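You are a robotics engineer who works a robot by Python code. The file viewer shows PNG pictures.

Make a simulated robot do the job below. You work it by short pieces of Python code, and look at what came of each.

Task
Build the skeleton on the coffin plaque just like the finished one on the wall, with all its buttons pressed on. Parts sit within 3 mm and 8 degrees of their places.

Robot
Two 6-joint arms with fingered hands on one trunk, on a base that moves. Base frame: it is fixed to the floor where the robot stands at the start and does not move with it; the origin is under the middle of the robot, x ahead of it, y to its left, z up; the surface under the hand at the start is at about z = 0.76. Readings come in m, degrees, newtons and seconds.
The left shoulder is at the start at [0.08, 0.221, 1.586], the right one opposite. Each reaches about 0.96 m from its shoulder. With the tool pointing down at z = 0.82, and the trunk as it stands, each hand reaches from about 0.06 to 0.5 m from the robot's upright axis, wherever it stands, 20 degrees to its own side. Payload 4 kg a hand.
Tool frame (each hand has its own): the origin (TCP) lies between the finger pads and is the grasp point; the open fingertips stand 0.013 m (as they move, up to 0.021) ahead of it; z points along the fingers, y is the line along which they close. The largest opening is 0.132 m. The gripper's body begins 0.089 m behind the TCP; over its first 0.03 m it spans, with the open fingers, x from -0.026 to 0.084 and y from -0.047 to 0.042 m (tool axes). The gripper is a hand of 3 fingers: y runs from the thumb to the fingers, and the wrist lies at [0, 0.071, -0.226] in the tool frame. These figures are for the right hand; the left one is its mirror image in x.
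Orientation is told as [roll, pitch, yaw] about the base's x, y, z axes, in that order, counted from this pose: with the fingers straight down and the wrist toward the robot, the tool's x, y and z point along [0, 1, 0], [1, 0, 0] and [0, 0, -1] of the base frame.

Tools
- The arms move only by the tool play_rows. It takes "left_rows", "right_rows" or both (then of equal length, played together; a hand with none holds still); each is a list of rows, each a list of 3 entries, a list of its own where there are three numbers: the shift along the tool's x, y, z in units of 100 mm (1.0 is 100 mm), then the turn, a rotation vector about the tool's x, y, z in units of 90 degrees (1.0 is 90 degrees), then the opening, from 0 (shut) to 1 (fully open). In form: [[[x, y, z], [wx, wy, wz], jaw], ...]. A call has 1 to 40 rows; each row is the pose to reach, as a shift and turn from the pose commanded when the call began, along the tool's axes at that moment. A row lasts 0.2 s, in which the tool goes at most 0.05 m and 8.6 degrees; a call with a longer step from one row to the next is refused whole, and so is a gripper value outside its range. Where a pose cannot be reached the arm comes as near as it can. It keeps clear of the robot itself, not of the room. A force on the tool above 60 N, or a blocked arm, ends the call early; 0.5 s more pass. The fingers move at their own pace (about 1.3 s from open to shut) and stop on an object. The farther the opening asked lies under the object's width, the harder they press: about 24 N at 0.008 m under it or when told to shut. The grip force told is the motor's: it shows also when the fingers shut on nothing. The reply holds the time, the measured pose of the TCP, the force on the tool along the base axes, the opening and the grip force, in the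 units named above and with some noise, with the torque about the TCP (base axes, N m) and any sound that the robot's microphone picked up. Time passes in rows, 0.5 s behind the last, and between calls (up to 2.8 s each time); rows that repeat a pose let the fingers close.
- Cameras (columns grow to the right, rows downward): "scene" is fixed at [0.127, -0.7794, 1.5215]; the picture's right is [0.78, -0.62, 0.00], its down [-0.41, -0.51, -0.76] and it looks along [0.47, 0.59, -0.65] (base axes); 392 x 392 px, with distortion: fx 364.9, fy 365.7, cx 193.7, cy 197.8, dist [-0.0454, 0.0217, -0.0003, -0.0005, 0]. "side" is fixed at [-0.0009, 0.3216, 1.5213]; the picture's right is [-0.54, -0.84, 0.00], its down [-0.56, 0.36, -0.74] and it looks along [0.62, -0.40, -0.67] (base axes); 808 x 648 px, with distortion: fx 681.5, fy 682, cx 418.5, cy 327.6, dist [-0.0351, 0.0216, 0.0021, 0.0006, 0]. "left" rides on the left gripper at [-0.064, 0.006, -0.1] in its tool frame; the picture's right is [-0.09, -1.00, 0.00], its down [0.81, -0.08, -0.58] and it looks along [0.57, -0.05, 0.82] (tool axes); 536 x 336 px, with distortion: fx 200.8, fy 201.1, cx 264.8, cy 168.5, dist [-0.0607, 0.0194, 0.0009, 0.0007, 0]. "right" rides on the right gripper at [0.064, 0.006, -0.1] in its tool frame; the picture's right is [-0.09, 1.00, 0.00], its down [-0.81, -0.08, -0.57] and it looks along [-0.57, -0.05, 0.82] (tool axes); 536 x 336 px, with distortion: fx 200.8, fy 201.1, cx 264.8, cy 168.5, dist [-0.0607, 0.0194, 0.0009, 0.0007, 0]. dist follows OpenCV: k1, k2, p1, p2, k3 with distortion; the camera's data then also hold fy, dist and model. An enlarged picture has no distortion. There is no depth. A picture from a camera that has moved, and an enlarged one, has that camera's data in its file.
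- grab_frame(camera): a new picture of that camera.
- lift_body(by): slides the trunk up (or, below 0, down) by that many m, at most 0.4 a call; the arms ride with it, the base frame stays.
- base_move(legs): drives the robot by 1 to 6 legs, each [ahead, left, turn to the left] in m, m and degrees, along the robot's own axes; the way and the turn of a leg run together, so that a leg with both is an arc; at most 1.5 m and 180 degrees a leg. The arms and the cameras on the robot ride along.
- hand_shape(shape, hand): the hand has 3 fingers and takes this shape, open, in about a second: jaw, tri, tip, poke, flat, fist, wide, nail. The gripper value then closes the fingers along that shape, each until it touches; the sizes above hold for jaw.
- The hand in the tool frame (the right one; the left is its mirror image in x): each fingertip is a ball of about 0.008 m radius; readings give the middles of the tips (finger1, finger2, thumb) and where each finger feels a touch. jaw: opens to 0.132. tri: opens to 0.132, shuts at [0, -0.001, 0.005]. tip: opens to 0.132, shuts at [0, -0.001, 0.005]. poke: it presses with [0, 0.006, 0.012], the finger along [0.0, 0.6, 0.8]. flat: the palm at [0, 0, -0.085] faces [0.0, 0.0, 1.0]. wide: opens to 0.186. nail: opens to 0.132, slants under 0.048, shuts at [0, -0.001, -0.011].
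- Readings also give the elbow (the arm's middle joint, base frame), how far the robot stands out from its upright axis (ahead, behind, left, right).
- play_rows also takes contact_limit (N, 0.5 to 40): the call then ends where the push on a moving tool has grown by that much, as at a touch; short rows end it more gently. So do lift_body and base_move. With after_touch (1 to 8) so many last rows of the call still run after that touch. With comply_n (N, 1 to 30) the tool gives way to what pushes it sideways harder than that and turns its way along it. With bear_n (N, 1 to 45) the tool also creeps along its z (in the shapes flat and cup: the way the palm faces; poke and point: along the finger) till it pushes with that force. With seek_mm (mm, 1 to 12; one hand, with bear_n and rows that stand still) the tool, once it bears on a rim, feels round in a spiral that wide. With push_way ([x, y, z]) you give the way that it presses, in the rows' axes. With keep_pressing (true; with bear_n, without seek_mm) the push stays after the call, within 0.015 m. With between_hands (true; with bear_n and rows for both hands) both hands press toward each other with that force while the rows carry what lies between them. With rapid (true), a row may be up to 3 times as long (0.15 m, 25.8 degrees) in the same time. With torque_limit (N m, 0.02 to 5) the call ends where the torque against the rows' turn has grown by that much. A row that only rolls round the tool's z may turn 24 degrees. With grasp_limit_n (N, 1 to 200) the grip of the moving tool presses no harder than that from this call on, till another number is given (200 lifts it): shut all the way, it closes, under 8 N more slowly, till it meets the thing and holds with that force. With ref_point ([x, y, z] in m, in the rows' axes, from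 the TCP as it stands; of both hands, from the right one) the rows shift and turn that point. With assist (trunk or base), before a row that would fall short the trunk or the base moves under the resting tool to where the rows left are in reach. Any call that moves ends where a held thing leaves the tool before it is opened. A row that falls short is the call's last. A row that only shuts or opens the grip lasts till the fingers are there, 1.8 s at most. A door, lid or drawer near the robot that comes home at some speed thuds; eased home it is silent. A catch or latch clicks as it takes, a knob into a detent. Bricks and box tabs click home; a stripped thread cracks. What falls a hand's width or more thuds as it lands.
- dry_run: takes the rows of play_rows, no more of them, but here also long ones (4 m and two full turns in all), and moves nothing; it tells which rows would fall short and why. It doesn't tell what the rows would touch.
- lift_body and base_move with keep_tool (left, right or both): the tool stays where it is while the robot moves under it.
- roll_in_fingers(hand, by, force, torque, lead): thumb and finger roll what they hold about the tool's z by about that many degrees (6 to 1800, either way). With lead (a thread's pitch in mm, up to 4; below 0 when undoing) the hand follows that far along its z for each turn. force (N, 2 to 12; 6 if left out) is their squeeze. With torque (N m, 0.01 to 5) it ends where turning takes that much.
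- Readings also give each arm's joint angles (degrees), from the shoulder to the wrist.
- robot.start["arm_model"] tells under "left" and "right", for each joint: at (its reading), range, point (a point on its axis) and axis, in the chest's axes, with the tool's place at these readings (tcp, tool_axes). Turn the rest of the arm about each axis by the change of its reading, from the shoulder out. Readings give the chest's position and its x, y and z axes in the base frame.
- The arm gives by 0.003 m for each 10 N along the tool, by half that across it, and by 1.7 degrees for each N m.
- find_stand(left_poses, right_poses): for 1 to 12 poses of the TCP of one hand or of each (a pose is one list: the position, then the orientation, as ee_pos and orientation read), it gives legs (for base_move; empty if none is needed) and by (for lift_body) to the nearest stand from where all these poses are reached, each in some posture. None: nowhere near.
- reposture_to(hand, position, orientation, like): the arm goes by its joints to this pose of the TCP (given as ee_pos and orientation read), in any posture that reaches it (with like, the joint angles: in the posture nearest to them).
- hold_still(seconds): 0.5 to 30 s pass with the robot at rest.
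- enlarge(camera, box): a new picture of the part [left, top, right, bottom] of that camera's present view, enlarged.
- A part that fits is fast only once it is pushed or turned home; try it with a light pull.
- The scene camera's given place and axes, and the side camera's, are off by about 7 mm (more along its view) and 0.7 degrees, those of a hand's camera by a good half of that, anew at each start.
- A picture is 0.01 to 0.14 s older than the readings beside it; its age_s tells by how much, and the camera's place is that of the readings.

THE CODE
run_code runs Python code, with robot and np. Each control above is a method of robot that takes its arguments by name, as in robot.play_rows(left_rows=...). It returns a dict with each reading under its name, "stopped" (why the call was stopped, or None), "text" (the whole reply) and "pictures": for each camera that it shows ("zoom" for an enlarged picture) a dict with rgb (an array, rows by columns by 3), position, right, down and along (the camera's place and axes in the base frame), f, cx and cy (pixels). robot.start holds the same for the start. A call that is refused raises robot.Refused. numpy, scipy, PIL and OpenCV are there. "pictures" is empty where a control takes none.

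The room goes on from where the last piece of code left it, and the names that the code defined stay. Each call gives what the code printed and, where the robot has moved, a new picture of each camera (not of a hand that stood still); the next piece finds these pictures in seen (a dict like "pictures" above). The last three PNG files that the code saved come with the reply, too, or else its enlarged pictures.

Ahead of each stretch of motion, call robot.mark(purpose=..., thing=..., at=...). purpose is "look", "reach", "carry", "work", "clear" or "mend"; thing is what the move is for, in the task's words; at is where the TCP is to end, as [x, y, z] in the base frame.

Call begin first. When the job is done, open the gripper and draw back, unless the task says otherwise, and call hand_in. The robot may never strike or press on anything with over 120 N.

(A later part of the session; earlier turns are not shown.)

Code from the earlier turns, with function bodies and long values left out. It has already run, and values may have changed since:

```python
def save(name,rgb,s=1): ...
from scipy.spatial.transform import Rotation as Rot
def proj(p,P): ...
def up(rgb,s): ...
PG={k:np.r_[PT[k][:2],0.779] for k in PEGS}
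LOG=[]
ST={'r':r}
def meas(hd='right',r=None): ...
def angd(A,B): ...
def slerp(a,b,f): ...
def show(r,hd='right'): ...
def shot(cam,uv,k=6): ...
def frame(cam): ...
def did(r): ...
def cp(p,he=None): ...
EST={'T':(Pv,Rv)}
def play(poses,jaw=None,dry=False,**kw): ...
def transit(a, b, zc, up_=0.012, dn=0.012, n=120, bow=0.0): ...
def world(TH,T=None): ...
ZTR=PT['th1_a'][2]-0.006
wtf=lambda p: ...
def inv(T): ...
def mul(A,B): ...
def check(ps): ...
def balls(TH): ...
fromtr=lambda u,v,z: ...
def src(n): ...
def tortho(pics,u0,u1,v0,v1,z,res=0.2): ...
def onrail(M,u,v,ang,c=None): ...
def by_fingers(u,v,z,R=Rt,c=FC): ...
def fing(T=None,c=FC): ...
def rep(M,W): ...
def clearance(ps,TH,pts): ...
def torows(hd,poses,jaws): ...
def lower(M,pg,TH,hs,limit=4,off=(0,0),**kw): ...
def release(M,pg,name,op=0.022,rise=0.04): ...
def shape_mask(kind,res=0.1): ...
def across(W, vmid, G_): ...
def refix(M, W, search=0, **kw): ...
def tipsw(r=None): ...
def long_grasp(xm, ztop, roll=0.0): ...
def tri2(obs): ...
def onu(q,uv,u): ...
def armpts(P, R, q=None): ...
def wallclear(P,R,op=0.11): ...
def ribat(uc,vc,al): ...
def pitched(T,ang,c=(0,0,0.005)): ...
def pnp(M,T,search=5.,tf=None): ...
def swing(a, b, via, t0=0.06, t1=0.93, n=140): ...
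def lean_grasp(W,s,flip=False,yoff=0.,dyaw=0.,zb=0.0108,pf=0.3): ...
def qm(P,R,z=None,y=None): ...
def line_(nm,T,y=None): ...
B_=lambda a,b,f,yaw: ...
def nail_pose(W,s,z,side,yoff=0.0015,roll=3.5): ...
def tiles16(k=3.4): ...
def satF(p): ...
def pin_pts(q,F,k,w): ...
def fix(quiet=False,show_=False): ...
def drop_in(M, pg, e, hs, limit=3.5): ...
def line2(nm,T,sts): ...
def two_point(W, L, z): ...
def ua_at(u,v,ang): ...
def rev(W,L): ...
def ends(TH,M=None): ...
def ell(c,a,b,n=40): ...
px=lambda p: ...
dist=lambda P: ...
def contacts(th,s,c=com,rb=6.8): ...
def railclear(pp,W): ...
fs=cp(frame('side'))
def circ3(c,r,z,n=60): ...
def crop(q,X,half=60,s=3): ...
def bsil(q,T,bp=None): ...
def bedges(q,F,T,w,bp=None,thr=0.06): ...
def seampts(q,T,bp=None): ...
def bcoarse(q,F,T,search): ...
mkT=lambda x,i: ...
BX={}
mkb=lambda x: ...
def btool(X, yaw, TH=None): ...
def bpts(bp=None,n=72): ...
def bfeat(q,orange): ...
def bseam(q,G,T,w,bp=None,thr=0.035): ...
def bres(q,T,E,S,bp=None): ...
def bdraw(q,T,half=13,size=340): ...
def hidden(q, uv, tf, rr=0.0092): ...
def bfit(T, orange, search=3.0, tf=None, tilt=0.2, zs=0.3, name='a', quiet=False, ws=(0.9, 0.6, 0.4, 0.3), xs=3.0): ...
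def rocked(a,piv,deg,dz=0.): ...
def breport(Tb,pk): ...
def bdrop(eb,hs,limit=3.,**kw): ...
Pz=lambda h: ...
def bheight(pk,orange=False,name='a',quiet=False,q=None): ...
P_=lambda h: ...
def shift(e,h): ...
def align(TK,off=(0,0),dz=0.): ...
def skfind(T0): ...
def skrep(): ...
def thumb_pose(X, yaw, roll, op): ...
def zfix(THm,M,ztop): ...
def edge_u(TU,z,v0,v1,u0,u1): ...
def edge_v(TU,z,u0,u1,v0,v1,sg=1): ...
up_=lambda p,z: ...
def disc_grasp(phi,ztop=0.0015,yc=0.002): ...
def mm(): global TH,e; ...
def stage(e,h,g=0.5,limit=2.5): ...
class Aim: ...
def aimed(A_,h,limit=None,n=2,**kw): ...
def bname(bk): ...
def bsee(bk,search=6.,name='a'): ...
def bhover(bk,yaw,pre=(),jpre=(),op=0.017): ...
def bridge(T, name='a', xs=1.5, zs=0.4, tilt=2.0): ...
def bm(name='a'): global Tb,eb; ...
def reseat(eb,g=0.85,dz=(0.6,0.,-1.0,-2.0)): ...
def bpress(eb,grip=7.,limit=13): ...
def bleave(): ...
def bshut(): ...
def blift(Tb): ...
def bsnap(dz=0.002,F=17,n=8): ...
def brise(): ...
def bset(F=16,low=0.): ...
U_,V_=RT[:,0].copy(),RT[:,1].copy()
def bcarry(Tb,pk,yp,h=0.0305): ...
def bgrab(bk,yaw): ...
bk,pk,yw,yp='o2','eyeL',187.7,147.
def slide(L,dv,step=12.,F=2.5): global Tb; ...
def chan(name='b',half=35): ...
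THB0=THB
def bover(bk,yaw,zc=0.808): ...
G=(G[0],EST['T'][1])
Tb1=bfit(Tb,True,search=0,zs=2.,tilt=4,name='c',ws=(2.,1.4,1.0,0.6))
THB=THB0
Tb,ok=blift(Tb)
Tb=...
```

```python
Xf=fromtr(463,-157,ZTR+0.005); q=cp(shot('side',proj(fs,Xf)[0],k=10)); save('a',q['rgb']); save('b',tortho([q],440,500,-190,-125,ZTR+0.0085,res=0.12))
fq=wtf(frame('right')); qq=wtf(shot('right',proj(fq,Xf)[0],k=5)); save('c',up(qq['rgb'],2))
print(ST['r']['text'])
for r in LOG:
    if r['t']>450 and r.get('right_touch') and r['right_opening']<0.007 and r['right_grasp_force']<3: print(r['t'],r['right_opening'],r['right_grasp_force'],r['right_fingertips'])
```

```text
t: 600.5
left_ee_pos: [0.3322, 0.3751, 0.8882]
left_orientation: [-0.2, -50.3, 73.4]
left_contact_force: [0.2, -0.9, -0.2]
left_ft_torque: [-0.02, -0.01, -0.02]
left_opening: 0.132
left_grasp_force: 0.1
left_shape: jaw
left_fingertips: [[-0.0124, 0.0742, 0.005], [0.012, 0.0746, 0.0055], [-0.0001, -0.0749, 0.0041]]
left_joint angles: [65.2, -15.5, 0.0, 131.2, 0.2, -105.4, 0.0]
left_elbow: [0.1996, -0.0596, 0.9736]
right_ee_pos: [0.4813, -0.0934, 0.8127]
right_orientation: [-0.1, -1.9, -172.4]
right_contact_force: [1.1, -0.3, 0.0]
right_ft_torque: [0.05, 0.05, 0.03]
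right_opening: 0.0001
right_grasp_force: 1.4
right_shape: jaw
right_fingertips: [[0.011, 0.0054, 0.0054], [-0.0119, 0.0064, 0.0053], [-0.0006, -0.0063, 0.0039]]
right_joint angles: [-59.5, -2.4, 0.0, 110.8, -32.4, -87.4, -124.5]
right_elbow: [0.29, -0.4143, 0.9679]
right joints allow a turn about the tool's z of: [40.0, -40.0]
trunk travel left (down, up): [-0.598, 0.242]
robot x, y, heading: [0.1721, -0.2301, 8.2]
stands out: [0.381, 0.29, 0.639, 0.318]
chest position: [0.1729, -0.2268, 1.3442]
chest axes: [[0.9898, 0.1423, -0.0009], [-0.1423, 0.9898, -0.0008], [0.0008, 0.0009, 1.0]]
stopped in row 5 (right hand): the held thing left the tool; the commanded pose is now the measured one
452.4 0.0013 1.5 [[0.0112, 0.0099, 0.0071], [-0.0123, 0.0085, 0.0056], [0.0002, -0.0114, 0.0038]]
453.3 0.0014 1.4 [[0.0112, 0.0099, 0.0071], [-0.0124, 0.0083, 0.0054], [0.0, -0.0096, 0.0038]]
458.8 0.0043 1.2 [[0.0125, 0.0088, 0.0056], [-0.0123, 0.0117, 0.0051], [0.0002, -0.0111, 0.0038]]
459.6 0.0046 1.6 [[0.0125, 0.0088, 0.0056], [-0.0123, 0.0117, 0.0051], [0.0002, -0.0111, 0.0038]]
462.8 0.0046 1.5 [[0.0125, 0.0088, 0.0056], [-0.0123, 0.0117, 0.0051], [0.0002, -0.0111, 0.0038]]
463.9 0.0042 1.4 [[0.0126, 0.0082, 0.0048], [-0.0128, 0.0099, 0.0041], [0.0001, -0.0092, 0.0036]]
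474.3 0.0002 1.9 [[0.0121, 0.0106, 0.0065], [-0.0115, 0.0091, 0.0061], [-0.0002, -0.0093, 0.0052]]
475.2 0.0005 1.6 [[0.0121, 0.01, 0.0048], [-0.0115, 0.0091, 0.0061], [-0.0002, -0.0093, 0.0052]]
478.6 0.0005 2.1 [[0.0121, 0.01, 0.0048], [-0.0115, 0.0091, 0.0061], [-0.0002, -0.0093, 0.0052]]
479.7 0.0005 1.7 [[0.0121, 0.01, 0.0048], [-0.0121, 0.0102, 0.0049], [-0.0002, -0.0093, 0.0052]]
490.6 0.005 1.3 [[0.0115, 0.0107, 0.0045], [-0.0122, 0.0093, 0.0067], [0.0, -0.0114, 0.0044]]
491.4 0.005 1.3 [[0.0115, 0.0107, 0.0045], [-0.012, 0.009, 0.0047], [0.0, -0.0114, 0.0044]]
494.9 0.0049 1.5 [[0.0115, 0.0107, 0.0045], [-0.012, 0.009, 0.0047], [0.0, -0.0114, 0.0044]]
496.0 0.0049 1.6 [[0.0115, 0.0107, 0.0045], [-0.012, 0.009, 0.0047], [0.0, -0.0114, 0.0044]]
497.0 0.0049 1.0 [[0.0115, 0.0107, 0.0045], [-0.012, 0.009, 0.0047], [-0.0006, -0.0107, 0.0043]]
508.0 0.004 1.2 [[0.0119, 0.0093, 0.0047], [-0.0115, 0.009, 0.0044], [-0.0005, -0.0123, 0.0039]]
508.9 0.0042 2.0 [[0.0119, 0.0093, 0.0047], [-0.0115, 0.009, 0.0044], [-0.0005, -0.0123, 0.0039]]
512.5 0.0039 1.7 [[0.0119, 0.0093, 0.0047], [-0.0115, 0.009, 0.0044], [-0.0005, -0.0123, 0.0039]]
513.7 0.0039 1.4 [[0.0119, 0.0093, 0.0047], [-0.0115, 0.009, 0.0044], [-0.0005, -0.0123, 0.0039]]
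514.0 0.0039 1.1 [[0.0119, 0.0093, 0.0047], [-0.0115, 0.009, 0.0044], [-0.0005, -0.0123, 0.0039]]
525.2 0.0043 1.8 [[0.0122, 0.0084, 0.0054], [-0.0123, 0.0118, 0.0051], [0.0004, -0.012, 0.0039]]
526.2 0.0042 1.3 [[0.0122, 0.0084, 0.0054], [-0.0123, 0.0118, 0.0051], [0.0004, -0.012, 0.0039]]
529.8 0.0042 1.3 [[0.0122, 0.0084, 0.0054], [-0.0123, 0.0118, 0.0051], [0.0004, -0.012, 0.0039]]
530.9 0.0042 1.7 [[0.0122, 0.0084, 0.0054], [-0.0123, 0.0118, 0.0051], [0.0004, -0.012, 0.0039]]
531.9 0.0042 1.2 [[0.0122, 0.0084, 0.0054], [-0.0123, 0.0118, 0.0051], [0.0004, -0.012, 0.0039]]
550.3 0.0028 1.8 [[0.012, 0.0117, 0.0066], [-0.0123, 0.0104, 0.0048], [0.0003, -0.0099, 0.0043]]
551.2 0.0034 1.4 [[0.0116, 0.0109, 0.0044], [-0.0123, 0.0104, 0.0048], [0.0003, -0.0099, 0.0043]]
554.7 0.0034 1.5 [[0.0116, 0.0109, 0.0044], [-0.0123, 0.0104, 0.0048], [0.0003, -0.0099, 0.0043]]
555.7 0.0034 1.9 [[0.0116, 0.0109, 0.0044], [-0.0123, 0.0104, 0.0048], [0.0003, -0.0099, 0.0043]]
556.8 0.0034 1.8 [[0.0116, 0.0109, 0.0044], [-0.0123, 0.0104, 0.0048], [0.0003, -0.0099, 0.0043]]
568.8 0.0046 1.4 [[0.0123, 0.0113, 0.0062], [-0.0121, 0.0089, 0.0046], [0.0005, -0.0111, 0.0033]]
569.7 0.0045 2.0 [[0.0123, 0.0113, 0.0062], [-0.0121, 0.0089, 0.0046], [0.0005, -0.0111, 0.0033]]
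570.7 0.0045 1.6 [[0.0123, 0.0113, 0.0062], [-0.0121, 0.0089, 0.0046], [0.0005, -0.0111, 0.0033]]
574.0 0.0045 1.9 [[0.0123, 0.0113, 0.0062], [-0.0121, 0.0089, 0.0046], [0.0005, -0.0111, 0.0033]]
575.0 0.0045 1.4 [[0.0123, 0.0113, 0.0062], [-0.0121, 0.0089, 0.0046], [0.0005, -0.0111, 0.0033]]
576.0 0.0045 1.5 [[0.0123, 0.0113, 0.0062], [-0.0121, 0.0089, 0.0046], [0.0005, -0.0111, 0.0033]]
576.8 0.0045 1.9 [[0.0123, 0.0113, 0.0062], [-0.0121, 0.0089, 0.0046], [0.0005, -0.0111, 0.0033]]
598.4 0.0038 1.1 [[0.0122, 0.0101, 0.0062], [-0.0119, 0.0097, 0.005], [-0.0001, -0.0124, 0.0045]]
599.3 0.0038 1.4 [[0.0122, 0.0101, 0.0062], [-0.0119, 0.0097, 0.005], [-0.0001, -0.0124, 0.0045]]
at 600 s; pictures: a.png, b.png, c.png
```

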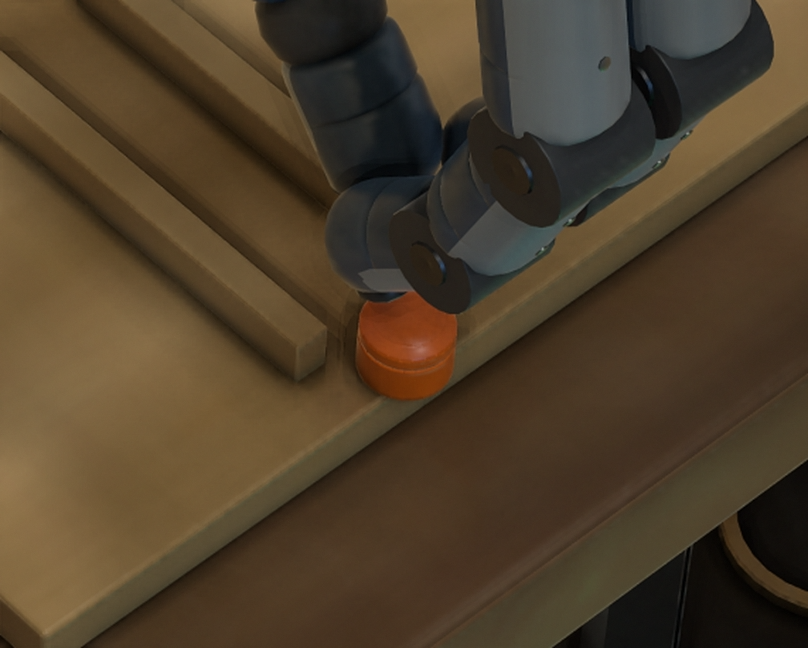

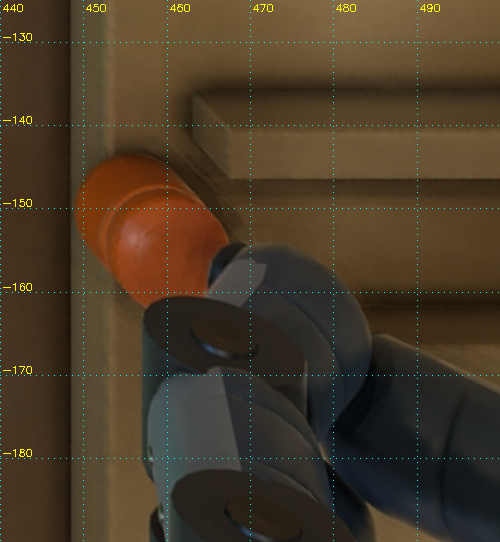

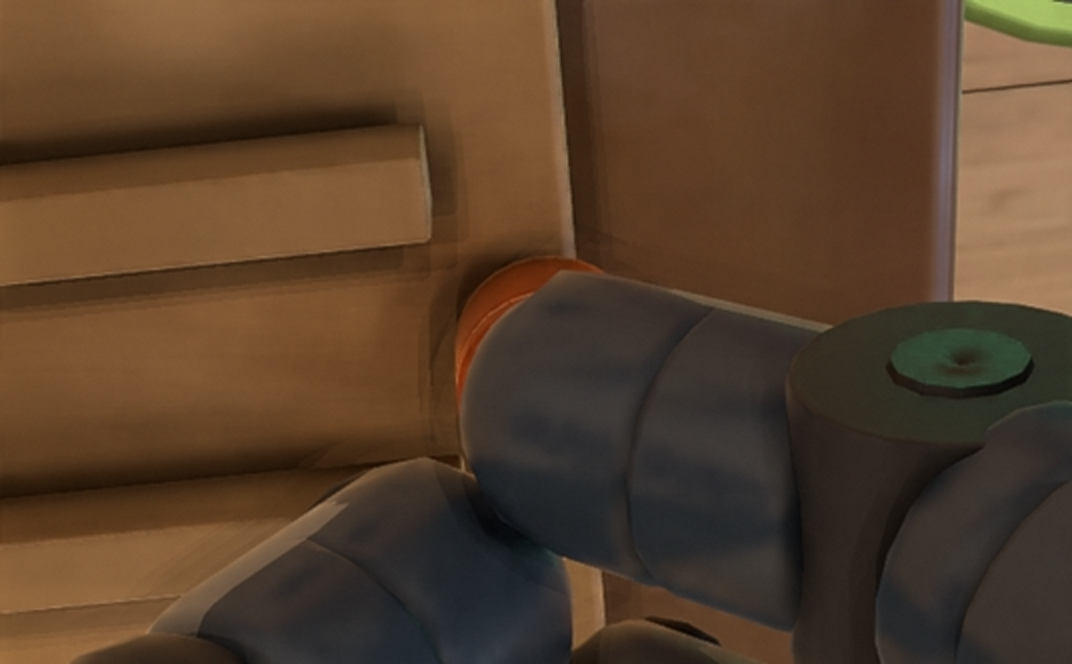

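```python
BX[bk]=fromtr(460.6,-154.7,BX[bk][2]); EST['T']=(meas()[0]-[0.0025,-0.0005,0.0018],meas()[1])
THB=(np.array([-0.0006,0.0028,0.0130]),Rot.from_rotvec([np.radians(-4.4),0,0]).as_matrix()@THB0[1]); print(np.degrees(THB[1][:2,2])); yw=185.5
G=btool(BX[bk],yw); hov=(G[0]+[0,0,0.018],G[1]); a=EST['T']; print((hov[0]-a[0])*1000, [np.round((G[0]+G[1]@c-BX[bk])[2]*1000,1) for c in ([0.012,0.01,0.005],[0,-0.0115,0.004])])
ps=[slerp(a,hov,s) for s in (0.15,0.6,0.9,1)]; check(ps); robot.mark(purpose='mend',thing='orange button',at=G[0].tolist())
play(ps,jaw=[0.020]*4,grasp_limit_n=200); Tb=bsee(bk); chan(half=30)
```

```text
[ 0.     -2.4992]
[  0.6214   0.7657 -10.839 ] [np.float64(7.7), np.float64(9.6)]
rows 4 margin 28.5 end 30.1 max tilt 2.5 | every row is in reach
t 602.0 stop None pos [0.4828, -0.0937, 0.8014] ori [-0.1, 2.4, -174.3] F [-0.1, -0.4, 0.1] open 0.0206 grip 0.1 chest 1.3442
   > right joints allow a turn about the tool's z of: [40.0, -40.0]
button: score 0 edge 55 seam 56 inl 0.97 base [-0.19  4.32 30.79] axis [ 0.2 -2.5] sd [0.03 0.14 0.29 0.18 0.19]
hand is off by [ 0.7   0.48 -0.16]
at 602 s; pictures: scene, right, side, a.png, b.png
```

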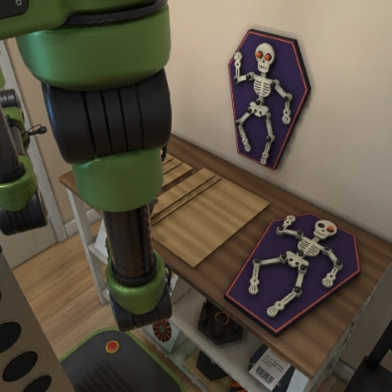

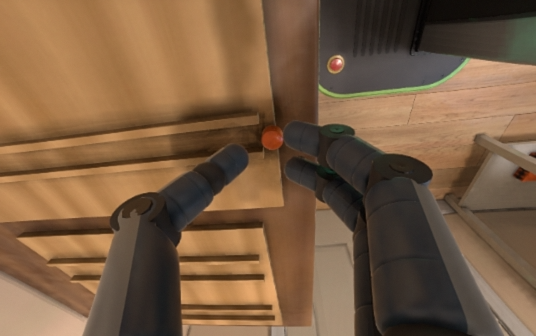

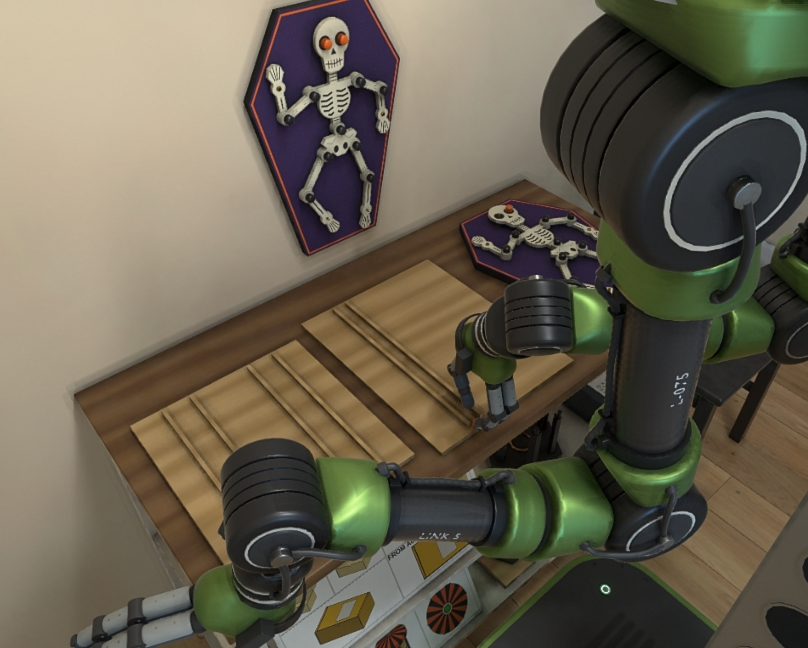

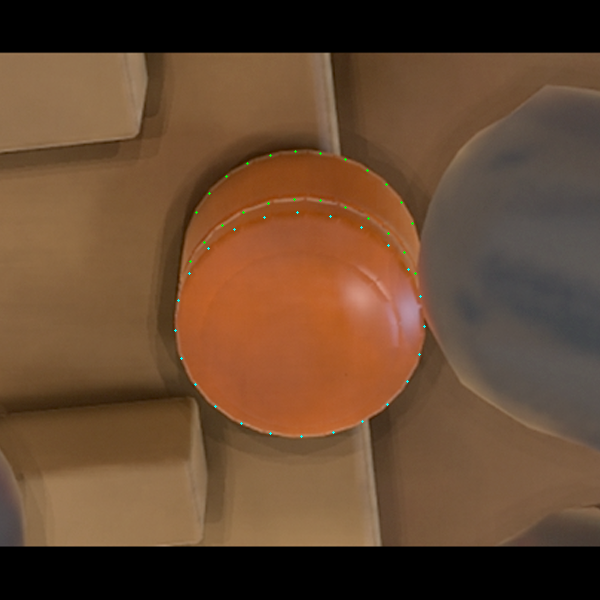

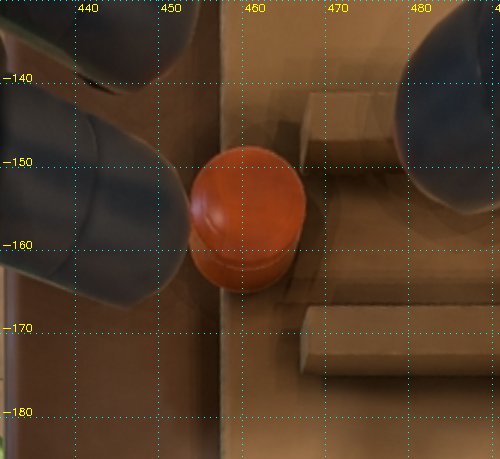

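```python
G=btool(BX[bk],yw); a=EST['T']; P=np.r_[(a[0]-V_*0.0004)[:2],G[0][2]]
r=play([(P+[0,0,z],a[1]) for z in (0.014,0.009,0.004,0.0,-0.003,-0.0055,-0.0075)],jaw=[0.020]*7,contact_limit=2.5)
Tb=bfit(THB,True,search=0,zs=2.,name=None,quiet=True,ws=(2.5,1.6,1.0,0.6)); Tb=bfit(Tb,True,search=0,zs=2.,name='a'); print(ST['r']['right_fingertips'])
```

```text
t 603.8 stop stopped in row 6 (right hand): the force on the tool changed by as much as was asked; the commanded pose now lies on the row's line, as far along as the tool got pos [0.4807, -0.0943, 0.7822] ori [-0.3, 2.6, -174.4] F [-0.3, 0.4, 1.3] open 0.0196 grip 0.1 chest 1.3442
   > right_touch: [-, -, [0.0023, -0.0201, 0.015]]
   > right joints allow a turn about the tool's z of: [50.0, -50.0]
   > stopped in row 6 (right hand): the force on the tool changed by as much as was asked; the commanded pose now lies on the row's line, as far along as the tool got
button: score 0 edge 61 seam 58 inl 0.98 base [-0.56  2.87 12.09] axis [ 0.2 -2.5] sd [0.13 0.03 0.23 0.19 0.18]
[[0.0115, 0.0178, 0.0044], [-0.0114, 0.0183, 0.0047], [-0.0004, -0.0197, 0.0037]]
at 604 s; pictures: scene, right, side, a.png
```

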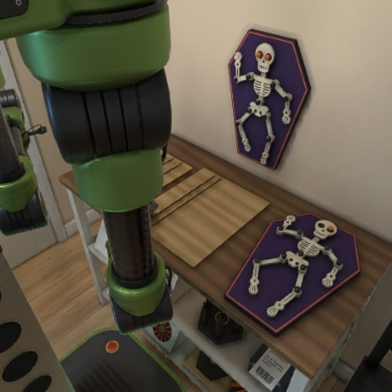

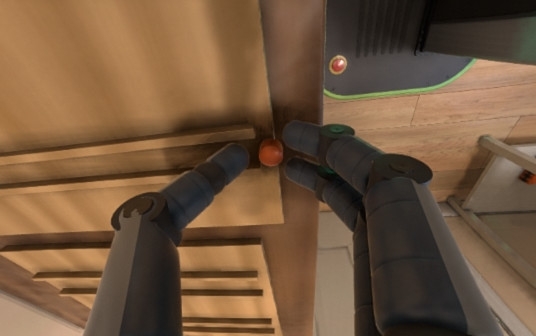

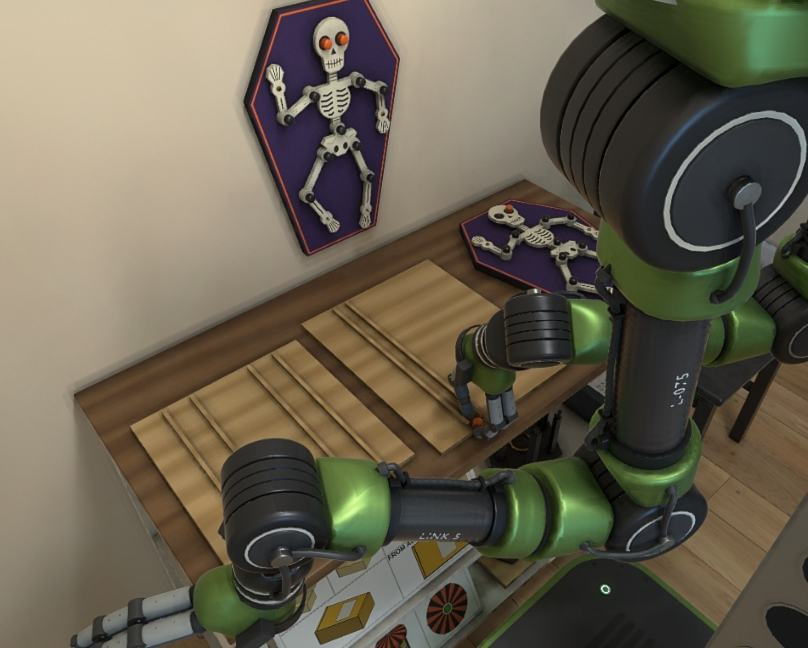

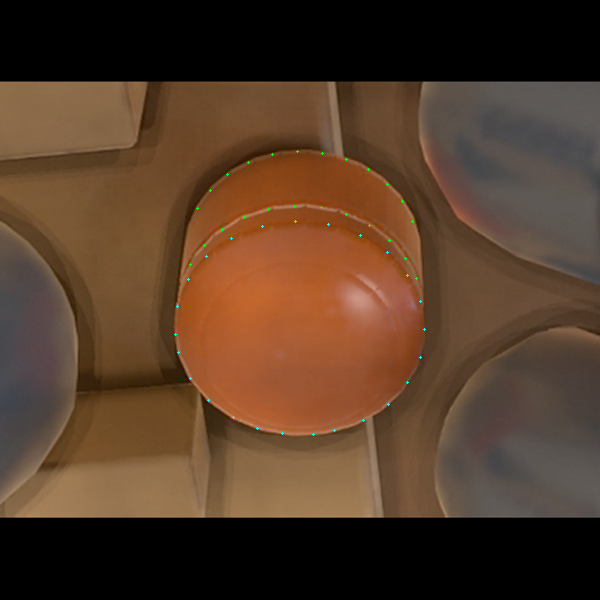

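```python
a=EST['T']; play([a]*3,jaw=[0,0,0],bear_n=2.0,grasp_limit_n=2.6)
Tb=bfit(Tb,True,search=0,zs=2.,tilt=2,name=None,quiet=True,ws=(1.6,1.0,0.6,0.4)); Tb=bfit(Tb,True,search=0,zs=2.,tilt=2); balls(Tb); print(ST['r']['right_fingertips'])
```

```text
t 605.3 stop None pos [0.4819, -0.0923, 0.7832] ori [-0.3, 2.6, -174.4] F [0.5, 0.7, 1.8] open 0.0025 grip 2.8 chest 1.3442
   > left_mean force: [-0.05, 0.03, -0.09]
   > right_mean force: [0.31, 0.2, 2.78]
   > right_touch: [[0.0066, 0.0081, 0.0066], [-0.0064, 0.0055, 0.006], [0.0015, -0.0064, 0.0082]]
   > right joints allow a turn about the tool's z of: [50.0, -50.0]
button: score 0 edge 21 seam 21 inl 0.93 base [ 0.28  3.47 12.61] axis [ 0.9 -1.9] sd [0.3  0.08 0.54 1.45 0.93]
balls in part [[12.3, -6.7, 7.8], [-12.6, -6.1, 8.0], [-0.0, 13.7, 8.0]]
[[0.0127, 0.0099, 0.0048], [-0.0122, 0.0093, 0.0042], [0.0004, -0.0105, 0.0051]]
at 605 s; pictures: scene, right, side, a.png
```

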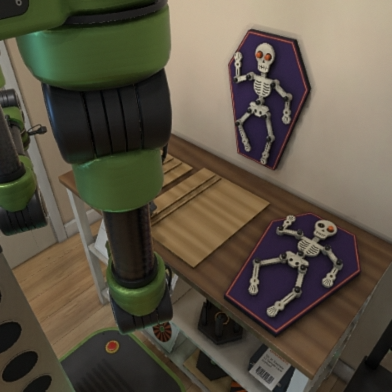

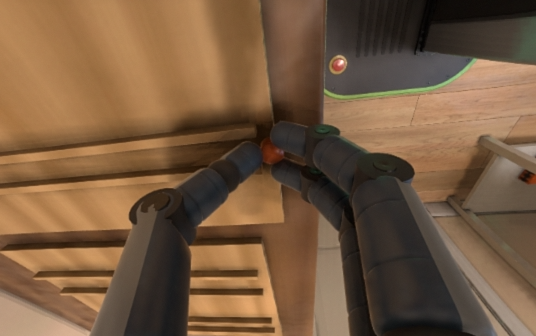

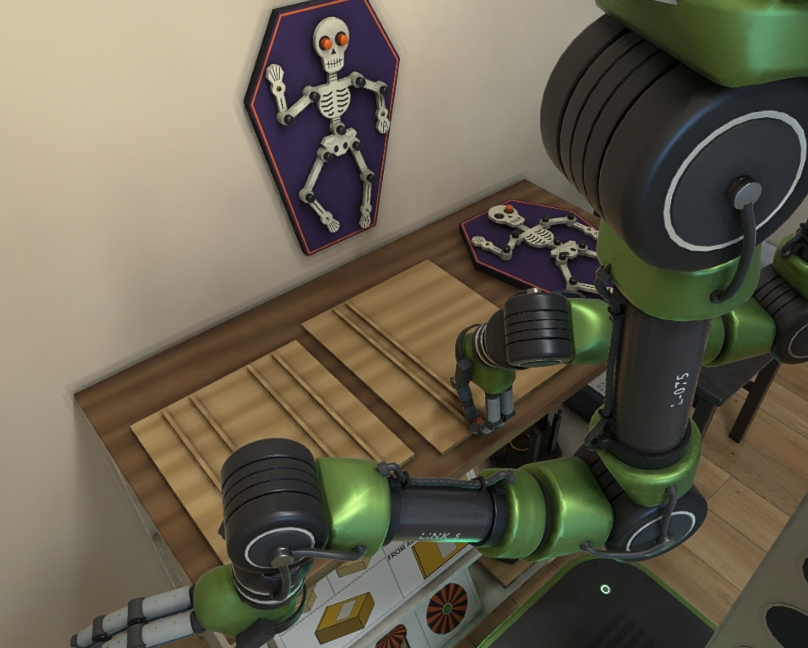

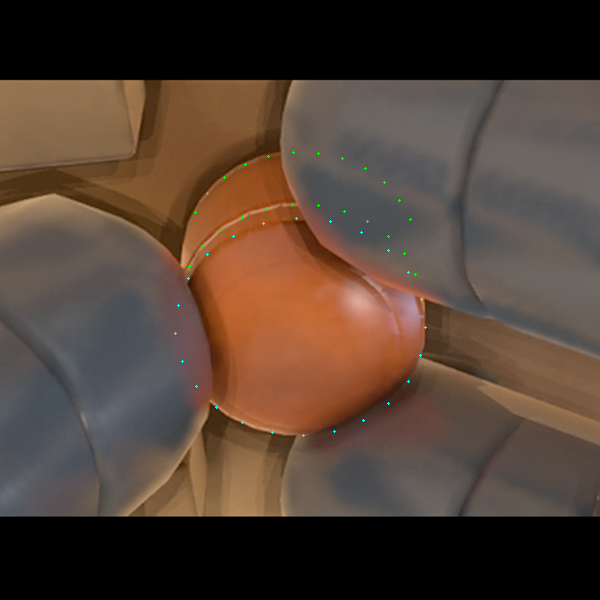

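```python
robot.mark(purpose='carry',thing='orange button',at=btool(PG[pk]+[0,0,0.018],yp,Tb)[0].tolist())
a=EST['T']; play([(a[0]+[0,0,z]+U_*u,a[1]) for z,u in ((0.002,0),(0.005,0.0005),(0.006,0.003))])
T1=bfit(Tb,True,search=0,zs=2.,tilt=5,name=None,ws=(1.2,0.9,0.6,0.4)); balls(T1)
show(did(robot.hold_still(seconds=1.0))); T2=bfit(T1,True,search=0,zs=2.,tilt=5,name='a'); balls(T2); print(ST['r']['right_fingertips'])
```

```text
t 606.4 stop None pos [0.4842, -0.0924, 0.788] ori [-0.2, 2.5, -174.4] F [0.2, -0.5, 0.2] open 0.0025 grip 2.2 chest 1.3442
   > right_touch: [[0.0058, 0.0082, 0.0059], [-0.0065, 0.0058, 0.0058], [0.0, -0.003, 0.0057]]
   > right joints allow a turn about the tool's z of: [50.0, -40.0]
button: score 0 edge 18 seam 21 inl 0.95 base [ 0.02  3.55 12.78] axis [ 2.3 -1.9] sd [0.34 0.08 0.64 2.19 1.33]
balls in part [[12.4, -6.6, 8.3], [-12.5, -6.0, 7.9], [0.1, 13.8, 8.2]]
t 607.4 stop None pos [0.4844, -0.0927, 0.7878] ori [-0.2, 2.5, -174.4] F [0.9, 0.8, -0.1] open 0.0025 grip 2.4 chest 1.3442
   > left_mean force: [0.1, -0.02, -0.1]
   > right_mean force: [-0.21, -0.06, -0.05]
   > right_touch: [[0.0059, 0.0076, 0.0063], [-0.0066, 0.0053, 0.0061], [0.0003, -0.0029, 0.0056]]
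button: score 0 edge 16 seam 21 inl 1.0 base [-0.07  3.48 12.9 ] axis [ 2.5 -1.5] sd [0.32 0.08 0.64 2.22 1.33]
balls in part [[12.4, -6.6, 8.5], [-12.5, -6.0, 8.0], [0.1, 13.8, 8.2]]
[[0.0127, 0.0099, 0.0048], [-0.0122, 0.0093, 0.0042], [0.0004, -0.0105, 0.0051]]
at 607 s; pictures: scene, right, side, a.png
```

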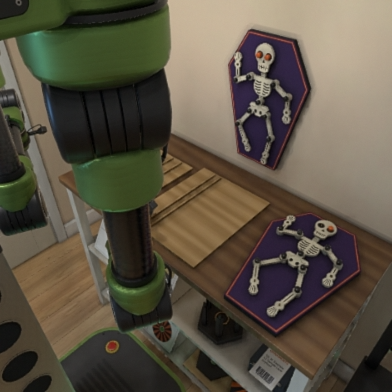

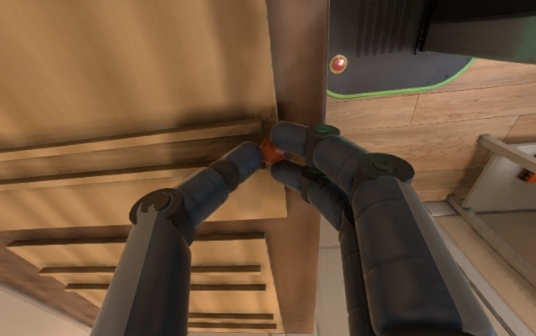

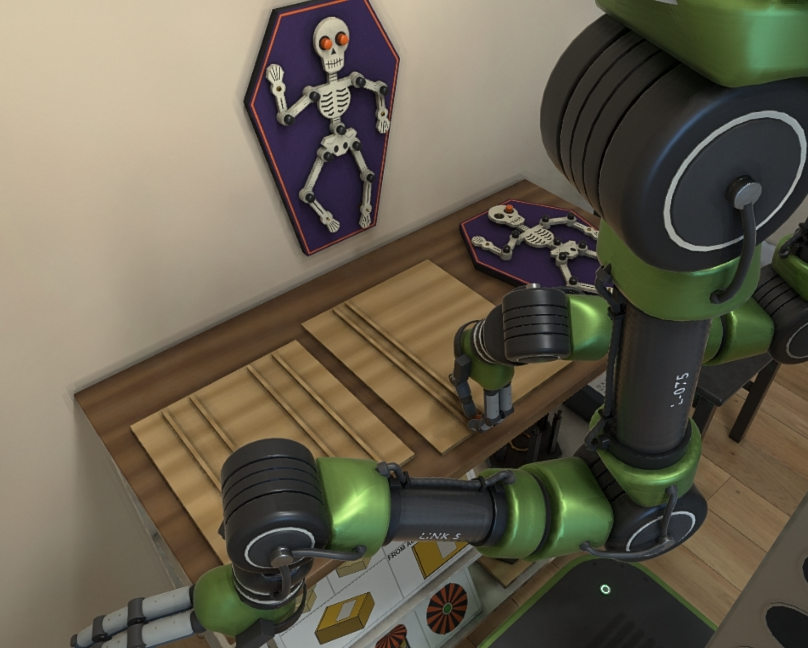

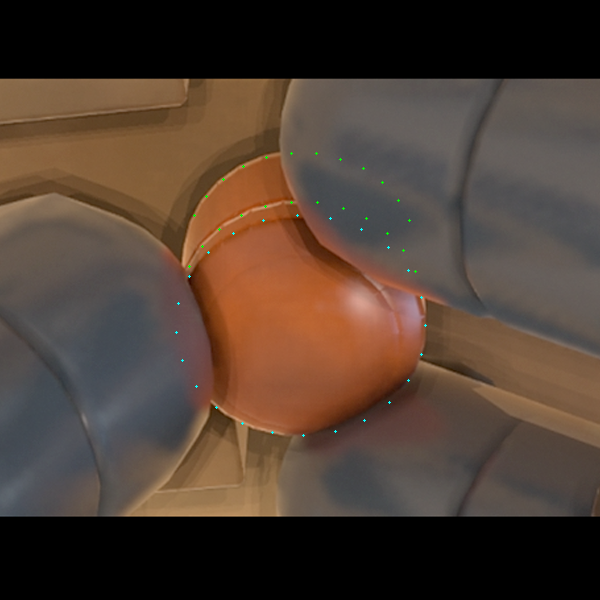

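```python
Tb=(np.array([0.0001,0.0035,0.0127]),T1[1]); a=EST['T']; b=btool(PG[pk]+[0.0008,0.0012,0.031],yp,Tb); zc=b[0][2]+0.008
base=transit((a[0]+[0,0,0.013],a[1]),(np.r_[b[0][:2],a[0][2]+0.013],b[1]),a[0][2]+0.013)
L=np.linalg.norm((b[0]-a[0])[:2]); fr=np.array([np.linalg.norm((p[:2]-a[0][:2]))/L for p,R in base]); sm=lambda x:(lambda t:t*t*(3-2*t))(np.clip(x,0,1))
n=24; w=np.minimum(1,np.minimum((np.arange(n)+0.6)/5,(n-np.arange(n)-0.4)/4.5)); S=np.cumsum(w)/w.sum()
ps=[(a[0]+[0,0,z],a[1]) for z in (0.0015,0.005,0.009,0.012)]
for s in S:
    i=max(1,min(np.searchsorted(fr,s-1e-9),len(fr)-1)); P,R=slerp(base[i-1],base[i],np.clip((s-fr[i-1])/max(fr[i]-fr[i-1],1e-9),0,1))
    z=a[0][2]+0.0135+(zc-a[0][2]-0.0135)*sm((s-0.25)/0.37)-0.008*sm((s-0.93)/0.07); ps.append((np.r_[P[:2],z],R))
ps[-1]=b; check(ps); print(np.round([p[0] for p in ps[::3]],3)); print(min(wallclear(*p,op=0.02) for p in ps))
play(ps)
if not ST['r']['stopped']: fix(); Tb=bridge(Tb); eb=breport(Tb,pk)
```

```text
rows 28 margin 30.5 end 32.9 max tilt 3.0 | every row is in reach
[[ 0.482 -0.09   0.789]
 [ 0.482 -0.09   0.8  ]
 [ 0.501 -0.107  0.801]
 [ 0.553 -0.153  0.801]
 [ 0.613 -0.205  0.805]
 [ 0.672 -0.257  0.822]
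 [ 0.732 -0.309  0.83 ]
 [ 0.791 -0.362  0.83 ]
 [ 0.846 -0.411  0.829]
 [ 0.868 -0.429  0.822]]
67.5
t 613.4 stop None pos [0.8704, -0.4324, 0.825] ori [2.2, 2.0, 147.0] F [1.1, -0.9, -0.6] open 0.0026 grip 2.1 chest 1.345
   > right_touch: [[0.006, 0.0083, 0.0064], [-0.0062, 0.006, 0.0061], [0.0004, -0.0036, 0.0061]]
   > right joints allow a turn about the tool's z of: [100.0, -20.0]
fix: lines [0, 3, 4, 5] pegs [] parts ['faL', 'rib', 'sk', 'uaL'] med 0.26 sd [0.12 0.1  0.04] pose [ 0.8685 -0.4326  0.8251] [  2.38   2.17 146.78] vs est [ 0.99 -3.49  3.28]
ridge fit n 21 inl 1.0 base [ 0.03  3.62 12.68] axis [ 1.7 -2.2] change [-0.14 -0.09  0.01 -0.3  -0.62]
button base vs pin [ 1.77 -2.19 34.28] tilt [0.4 0.5]
at 613 s; pictures: scene, right, side, a.png
```

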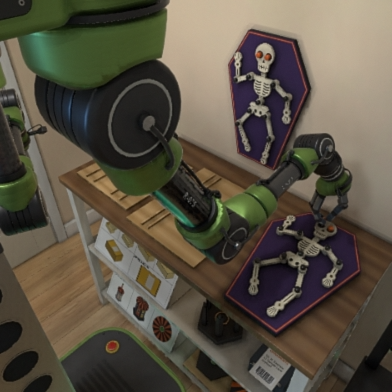

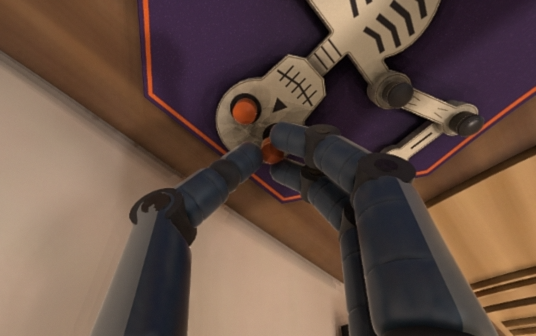

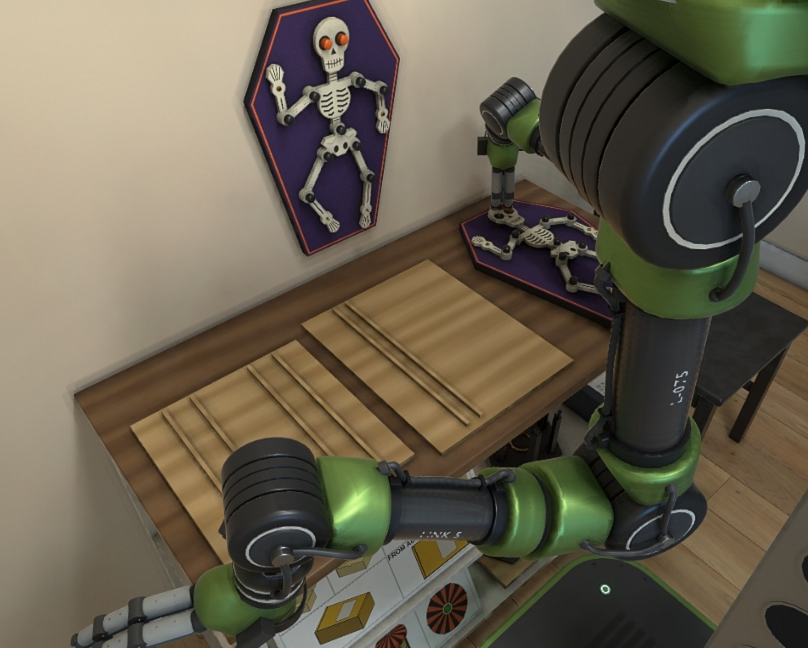

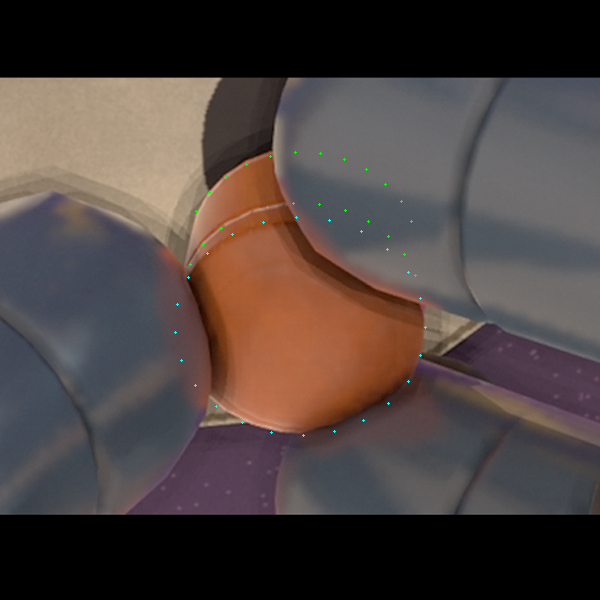

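```python
def eyechk():
    T=bfit(mul(inv(EST['T']),(PG['eyeR']+[0,0,0.0182],np.eye(3))),True,search=0,zs=0.3,name='b',ws=(1.2,0.8,0.5,0.3)); print('other eye vs pin',np.round((world(T)[0]-PG['eyeR'])*1000,2))
stage(eb,26.2,g=0.7); bm(); eyechk()
```

```text
t 614.4 stop None pos [0.8687, -0.4327, 0.8169] ori [2.4, 2.1, 146.9] F [0.0, -0.6, 0.7] open 0.0026 grip 2.5 chest 1.345
   > right_touch: [[0.0052, 0.0078, 0.0063], [-0.006, 0.0059, 0.0065], [0.0007, -0.0033, 0.0062]]
   > right joints allow a turn about the tool's z of: [160.0, -20.0]
ridge fit n 20 inl 1.0 base [ 0.09  3.71 12.69] axis [ 1.2 -2.9] change [ 0.01 -0.01 -0.   -0.67 -0.5 ]
button base vs pin [ 0.43 -1.87 26.38] tilt [1.2 0.7]
button: score 0 edge 70 seam 36 inl 0.99 base [ 19.29 -12.43  21.78] axis [ 2.5 -2.2] sd [0.07 0.04 0.22 0.19 0.19]
other eye vs pin [-0.31  0.44 18.73]
at 614 s; pictures: scene, right, side, a.png, b.png
```

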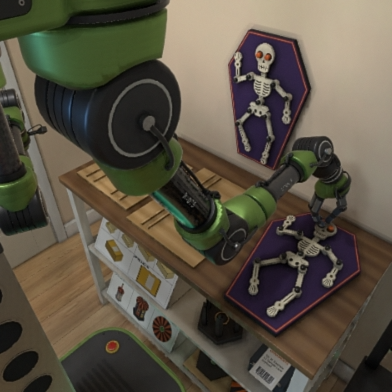

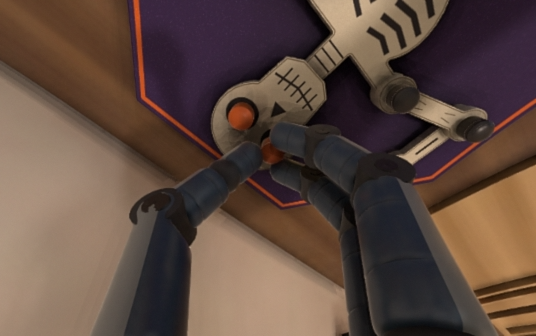

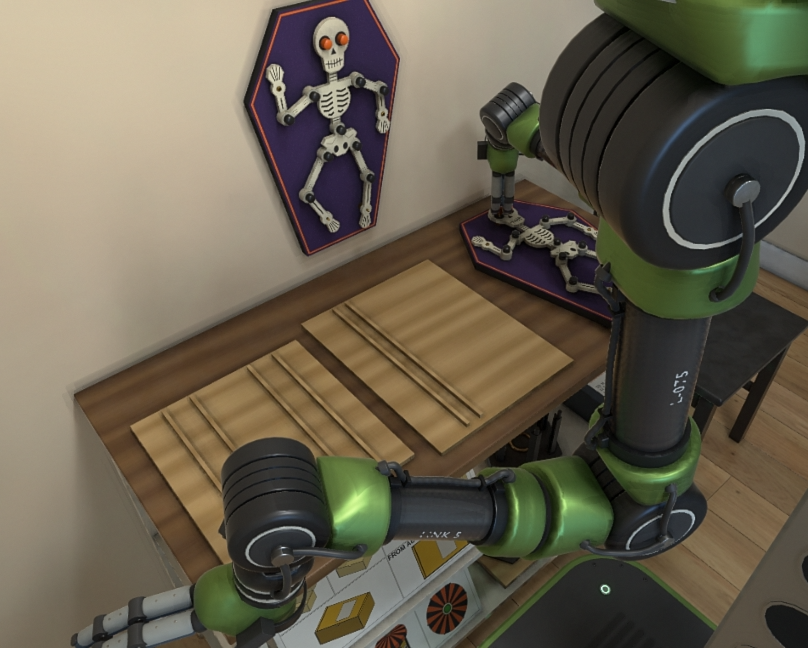

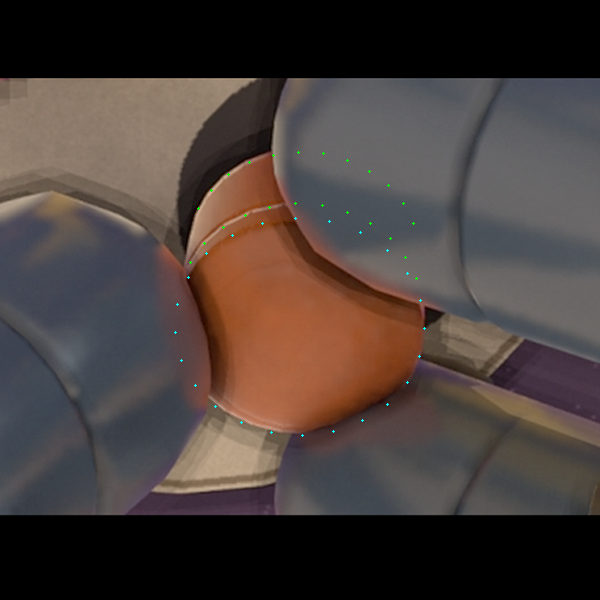

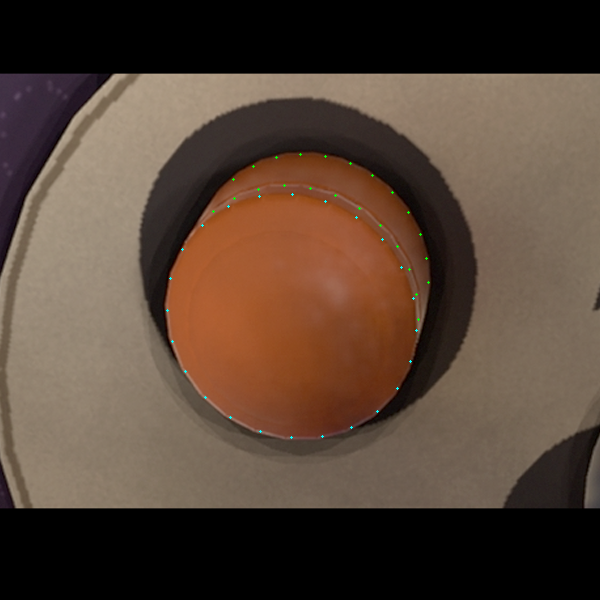

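```python
a=EST['T']; d=np.array([-0.3,1.3,-1.0])/1000
play([(a[0]+d*0.7,a[1]),(a[0]+d,a[1])],contact_limit=2.5); bm(); eyechk()
```

```text
t 615.1 stop None pos [0.8689, -0.4293, 0.8163] ori [2.4, 2.1, 146.9] F [0.3, 0.2, -0.9] open 0.0026 grip 2.5 chest 1.345
   > right_touch: [[0.0061, 0.0079, 0.0062], [-0.0066, 0.0057, 0.0056], [-0.0007, -0.0026, 0.0067]]
   > right joints allow a turn about the tool's z of: [320.0, -20.0]
ridge fit n 20 inl 1.0 base [ 0.14  3.75 12.69] axis [ 0.8 -3.4] change [ 0.01  0.01 -0.   -0.54 -0.39]
button base vs pin [-0.17 -0.52 25.23] tilt [1.9 0.7]
button: score 0 edge 71 seam 37 inl 0.99 base [ 20.18 -13.66  20.72] axis [ 2.5 -2.2] sd [0.07 0.04 0.22 0.2  0.19]
other eye vs pin [-0.32  0.46 18.72]
at 615 s; pictures: scene, side, a.png, b.png
```

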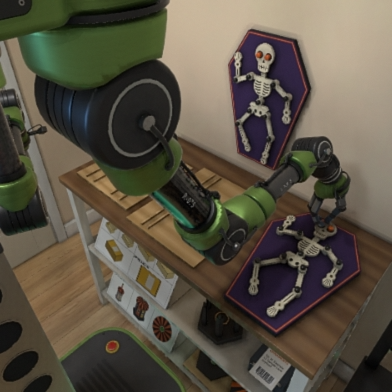

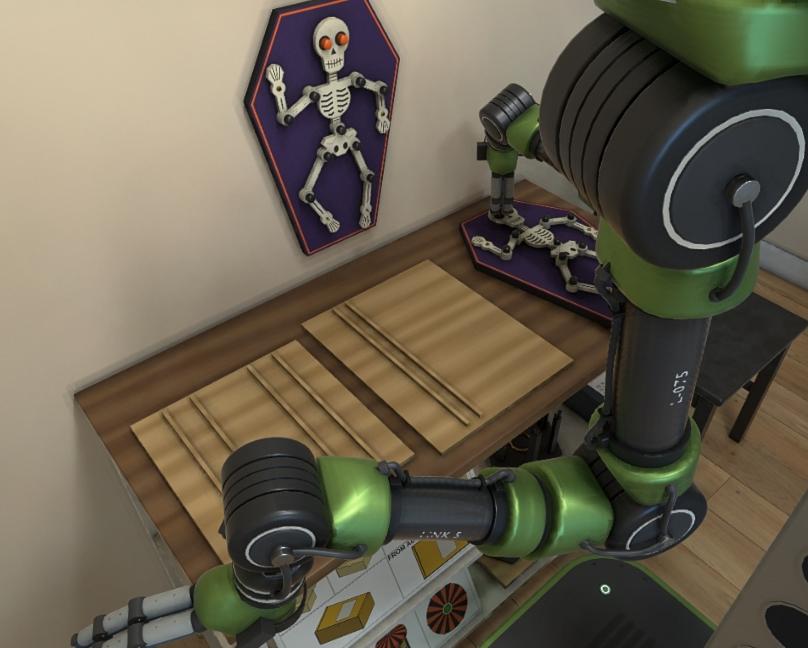

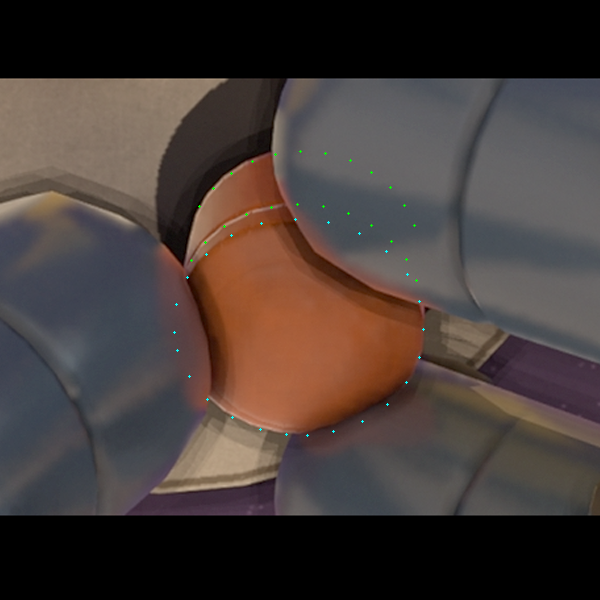

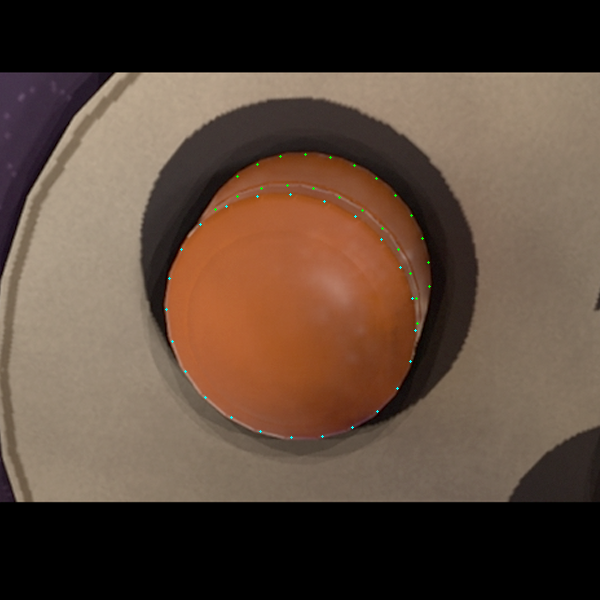

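```python
a=EST['T']; d=np.array([0.0,0.6,0])/1000
play([(a[0]+d-[0,0,z/1000],a[1]) for z in (0.8,2.6,4.6)],contact_limit=2.5); bm()
```

```text
t 616.1 stop None pos [0.8681, -0.4298, 0.8115] ori [2.4, 2.1, 146.9] F [0.3, 0.5, -0.2] open 0.0026 grip 2.5 chest 1.345
   > right_touch: [[0.0054, 0.0081, 0.0058], [-0.0069, 0.0076, 0.0054], [0.0003, -0.0034, 0.0062]]
   > right joints allow a turn about the tool's z of: [130.0, -20.0]
ridge fit n 19 inl 1.0 base [ 0.03  3.89 12.7 ] axis [ 1.4 -4.1] change [-0.05 -0.06 -0.03 -0.7   0.57]
button base vs pin [-0.75  0.08 20.67] tilt [ 2.2 -0.2]
at 616 s; pictures: scene, right, side, a.png
```

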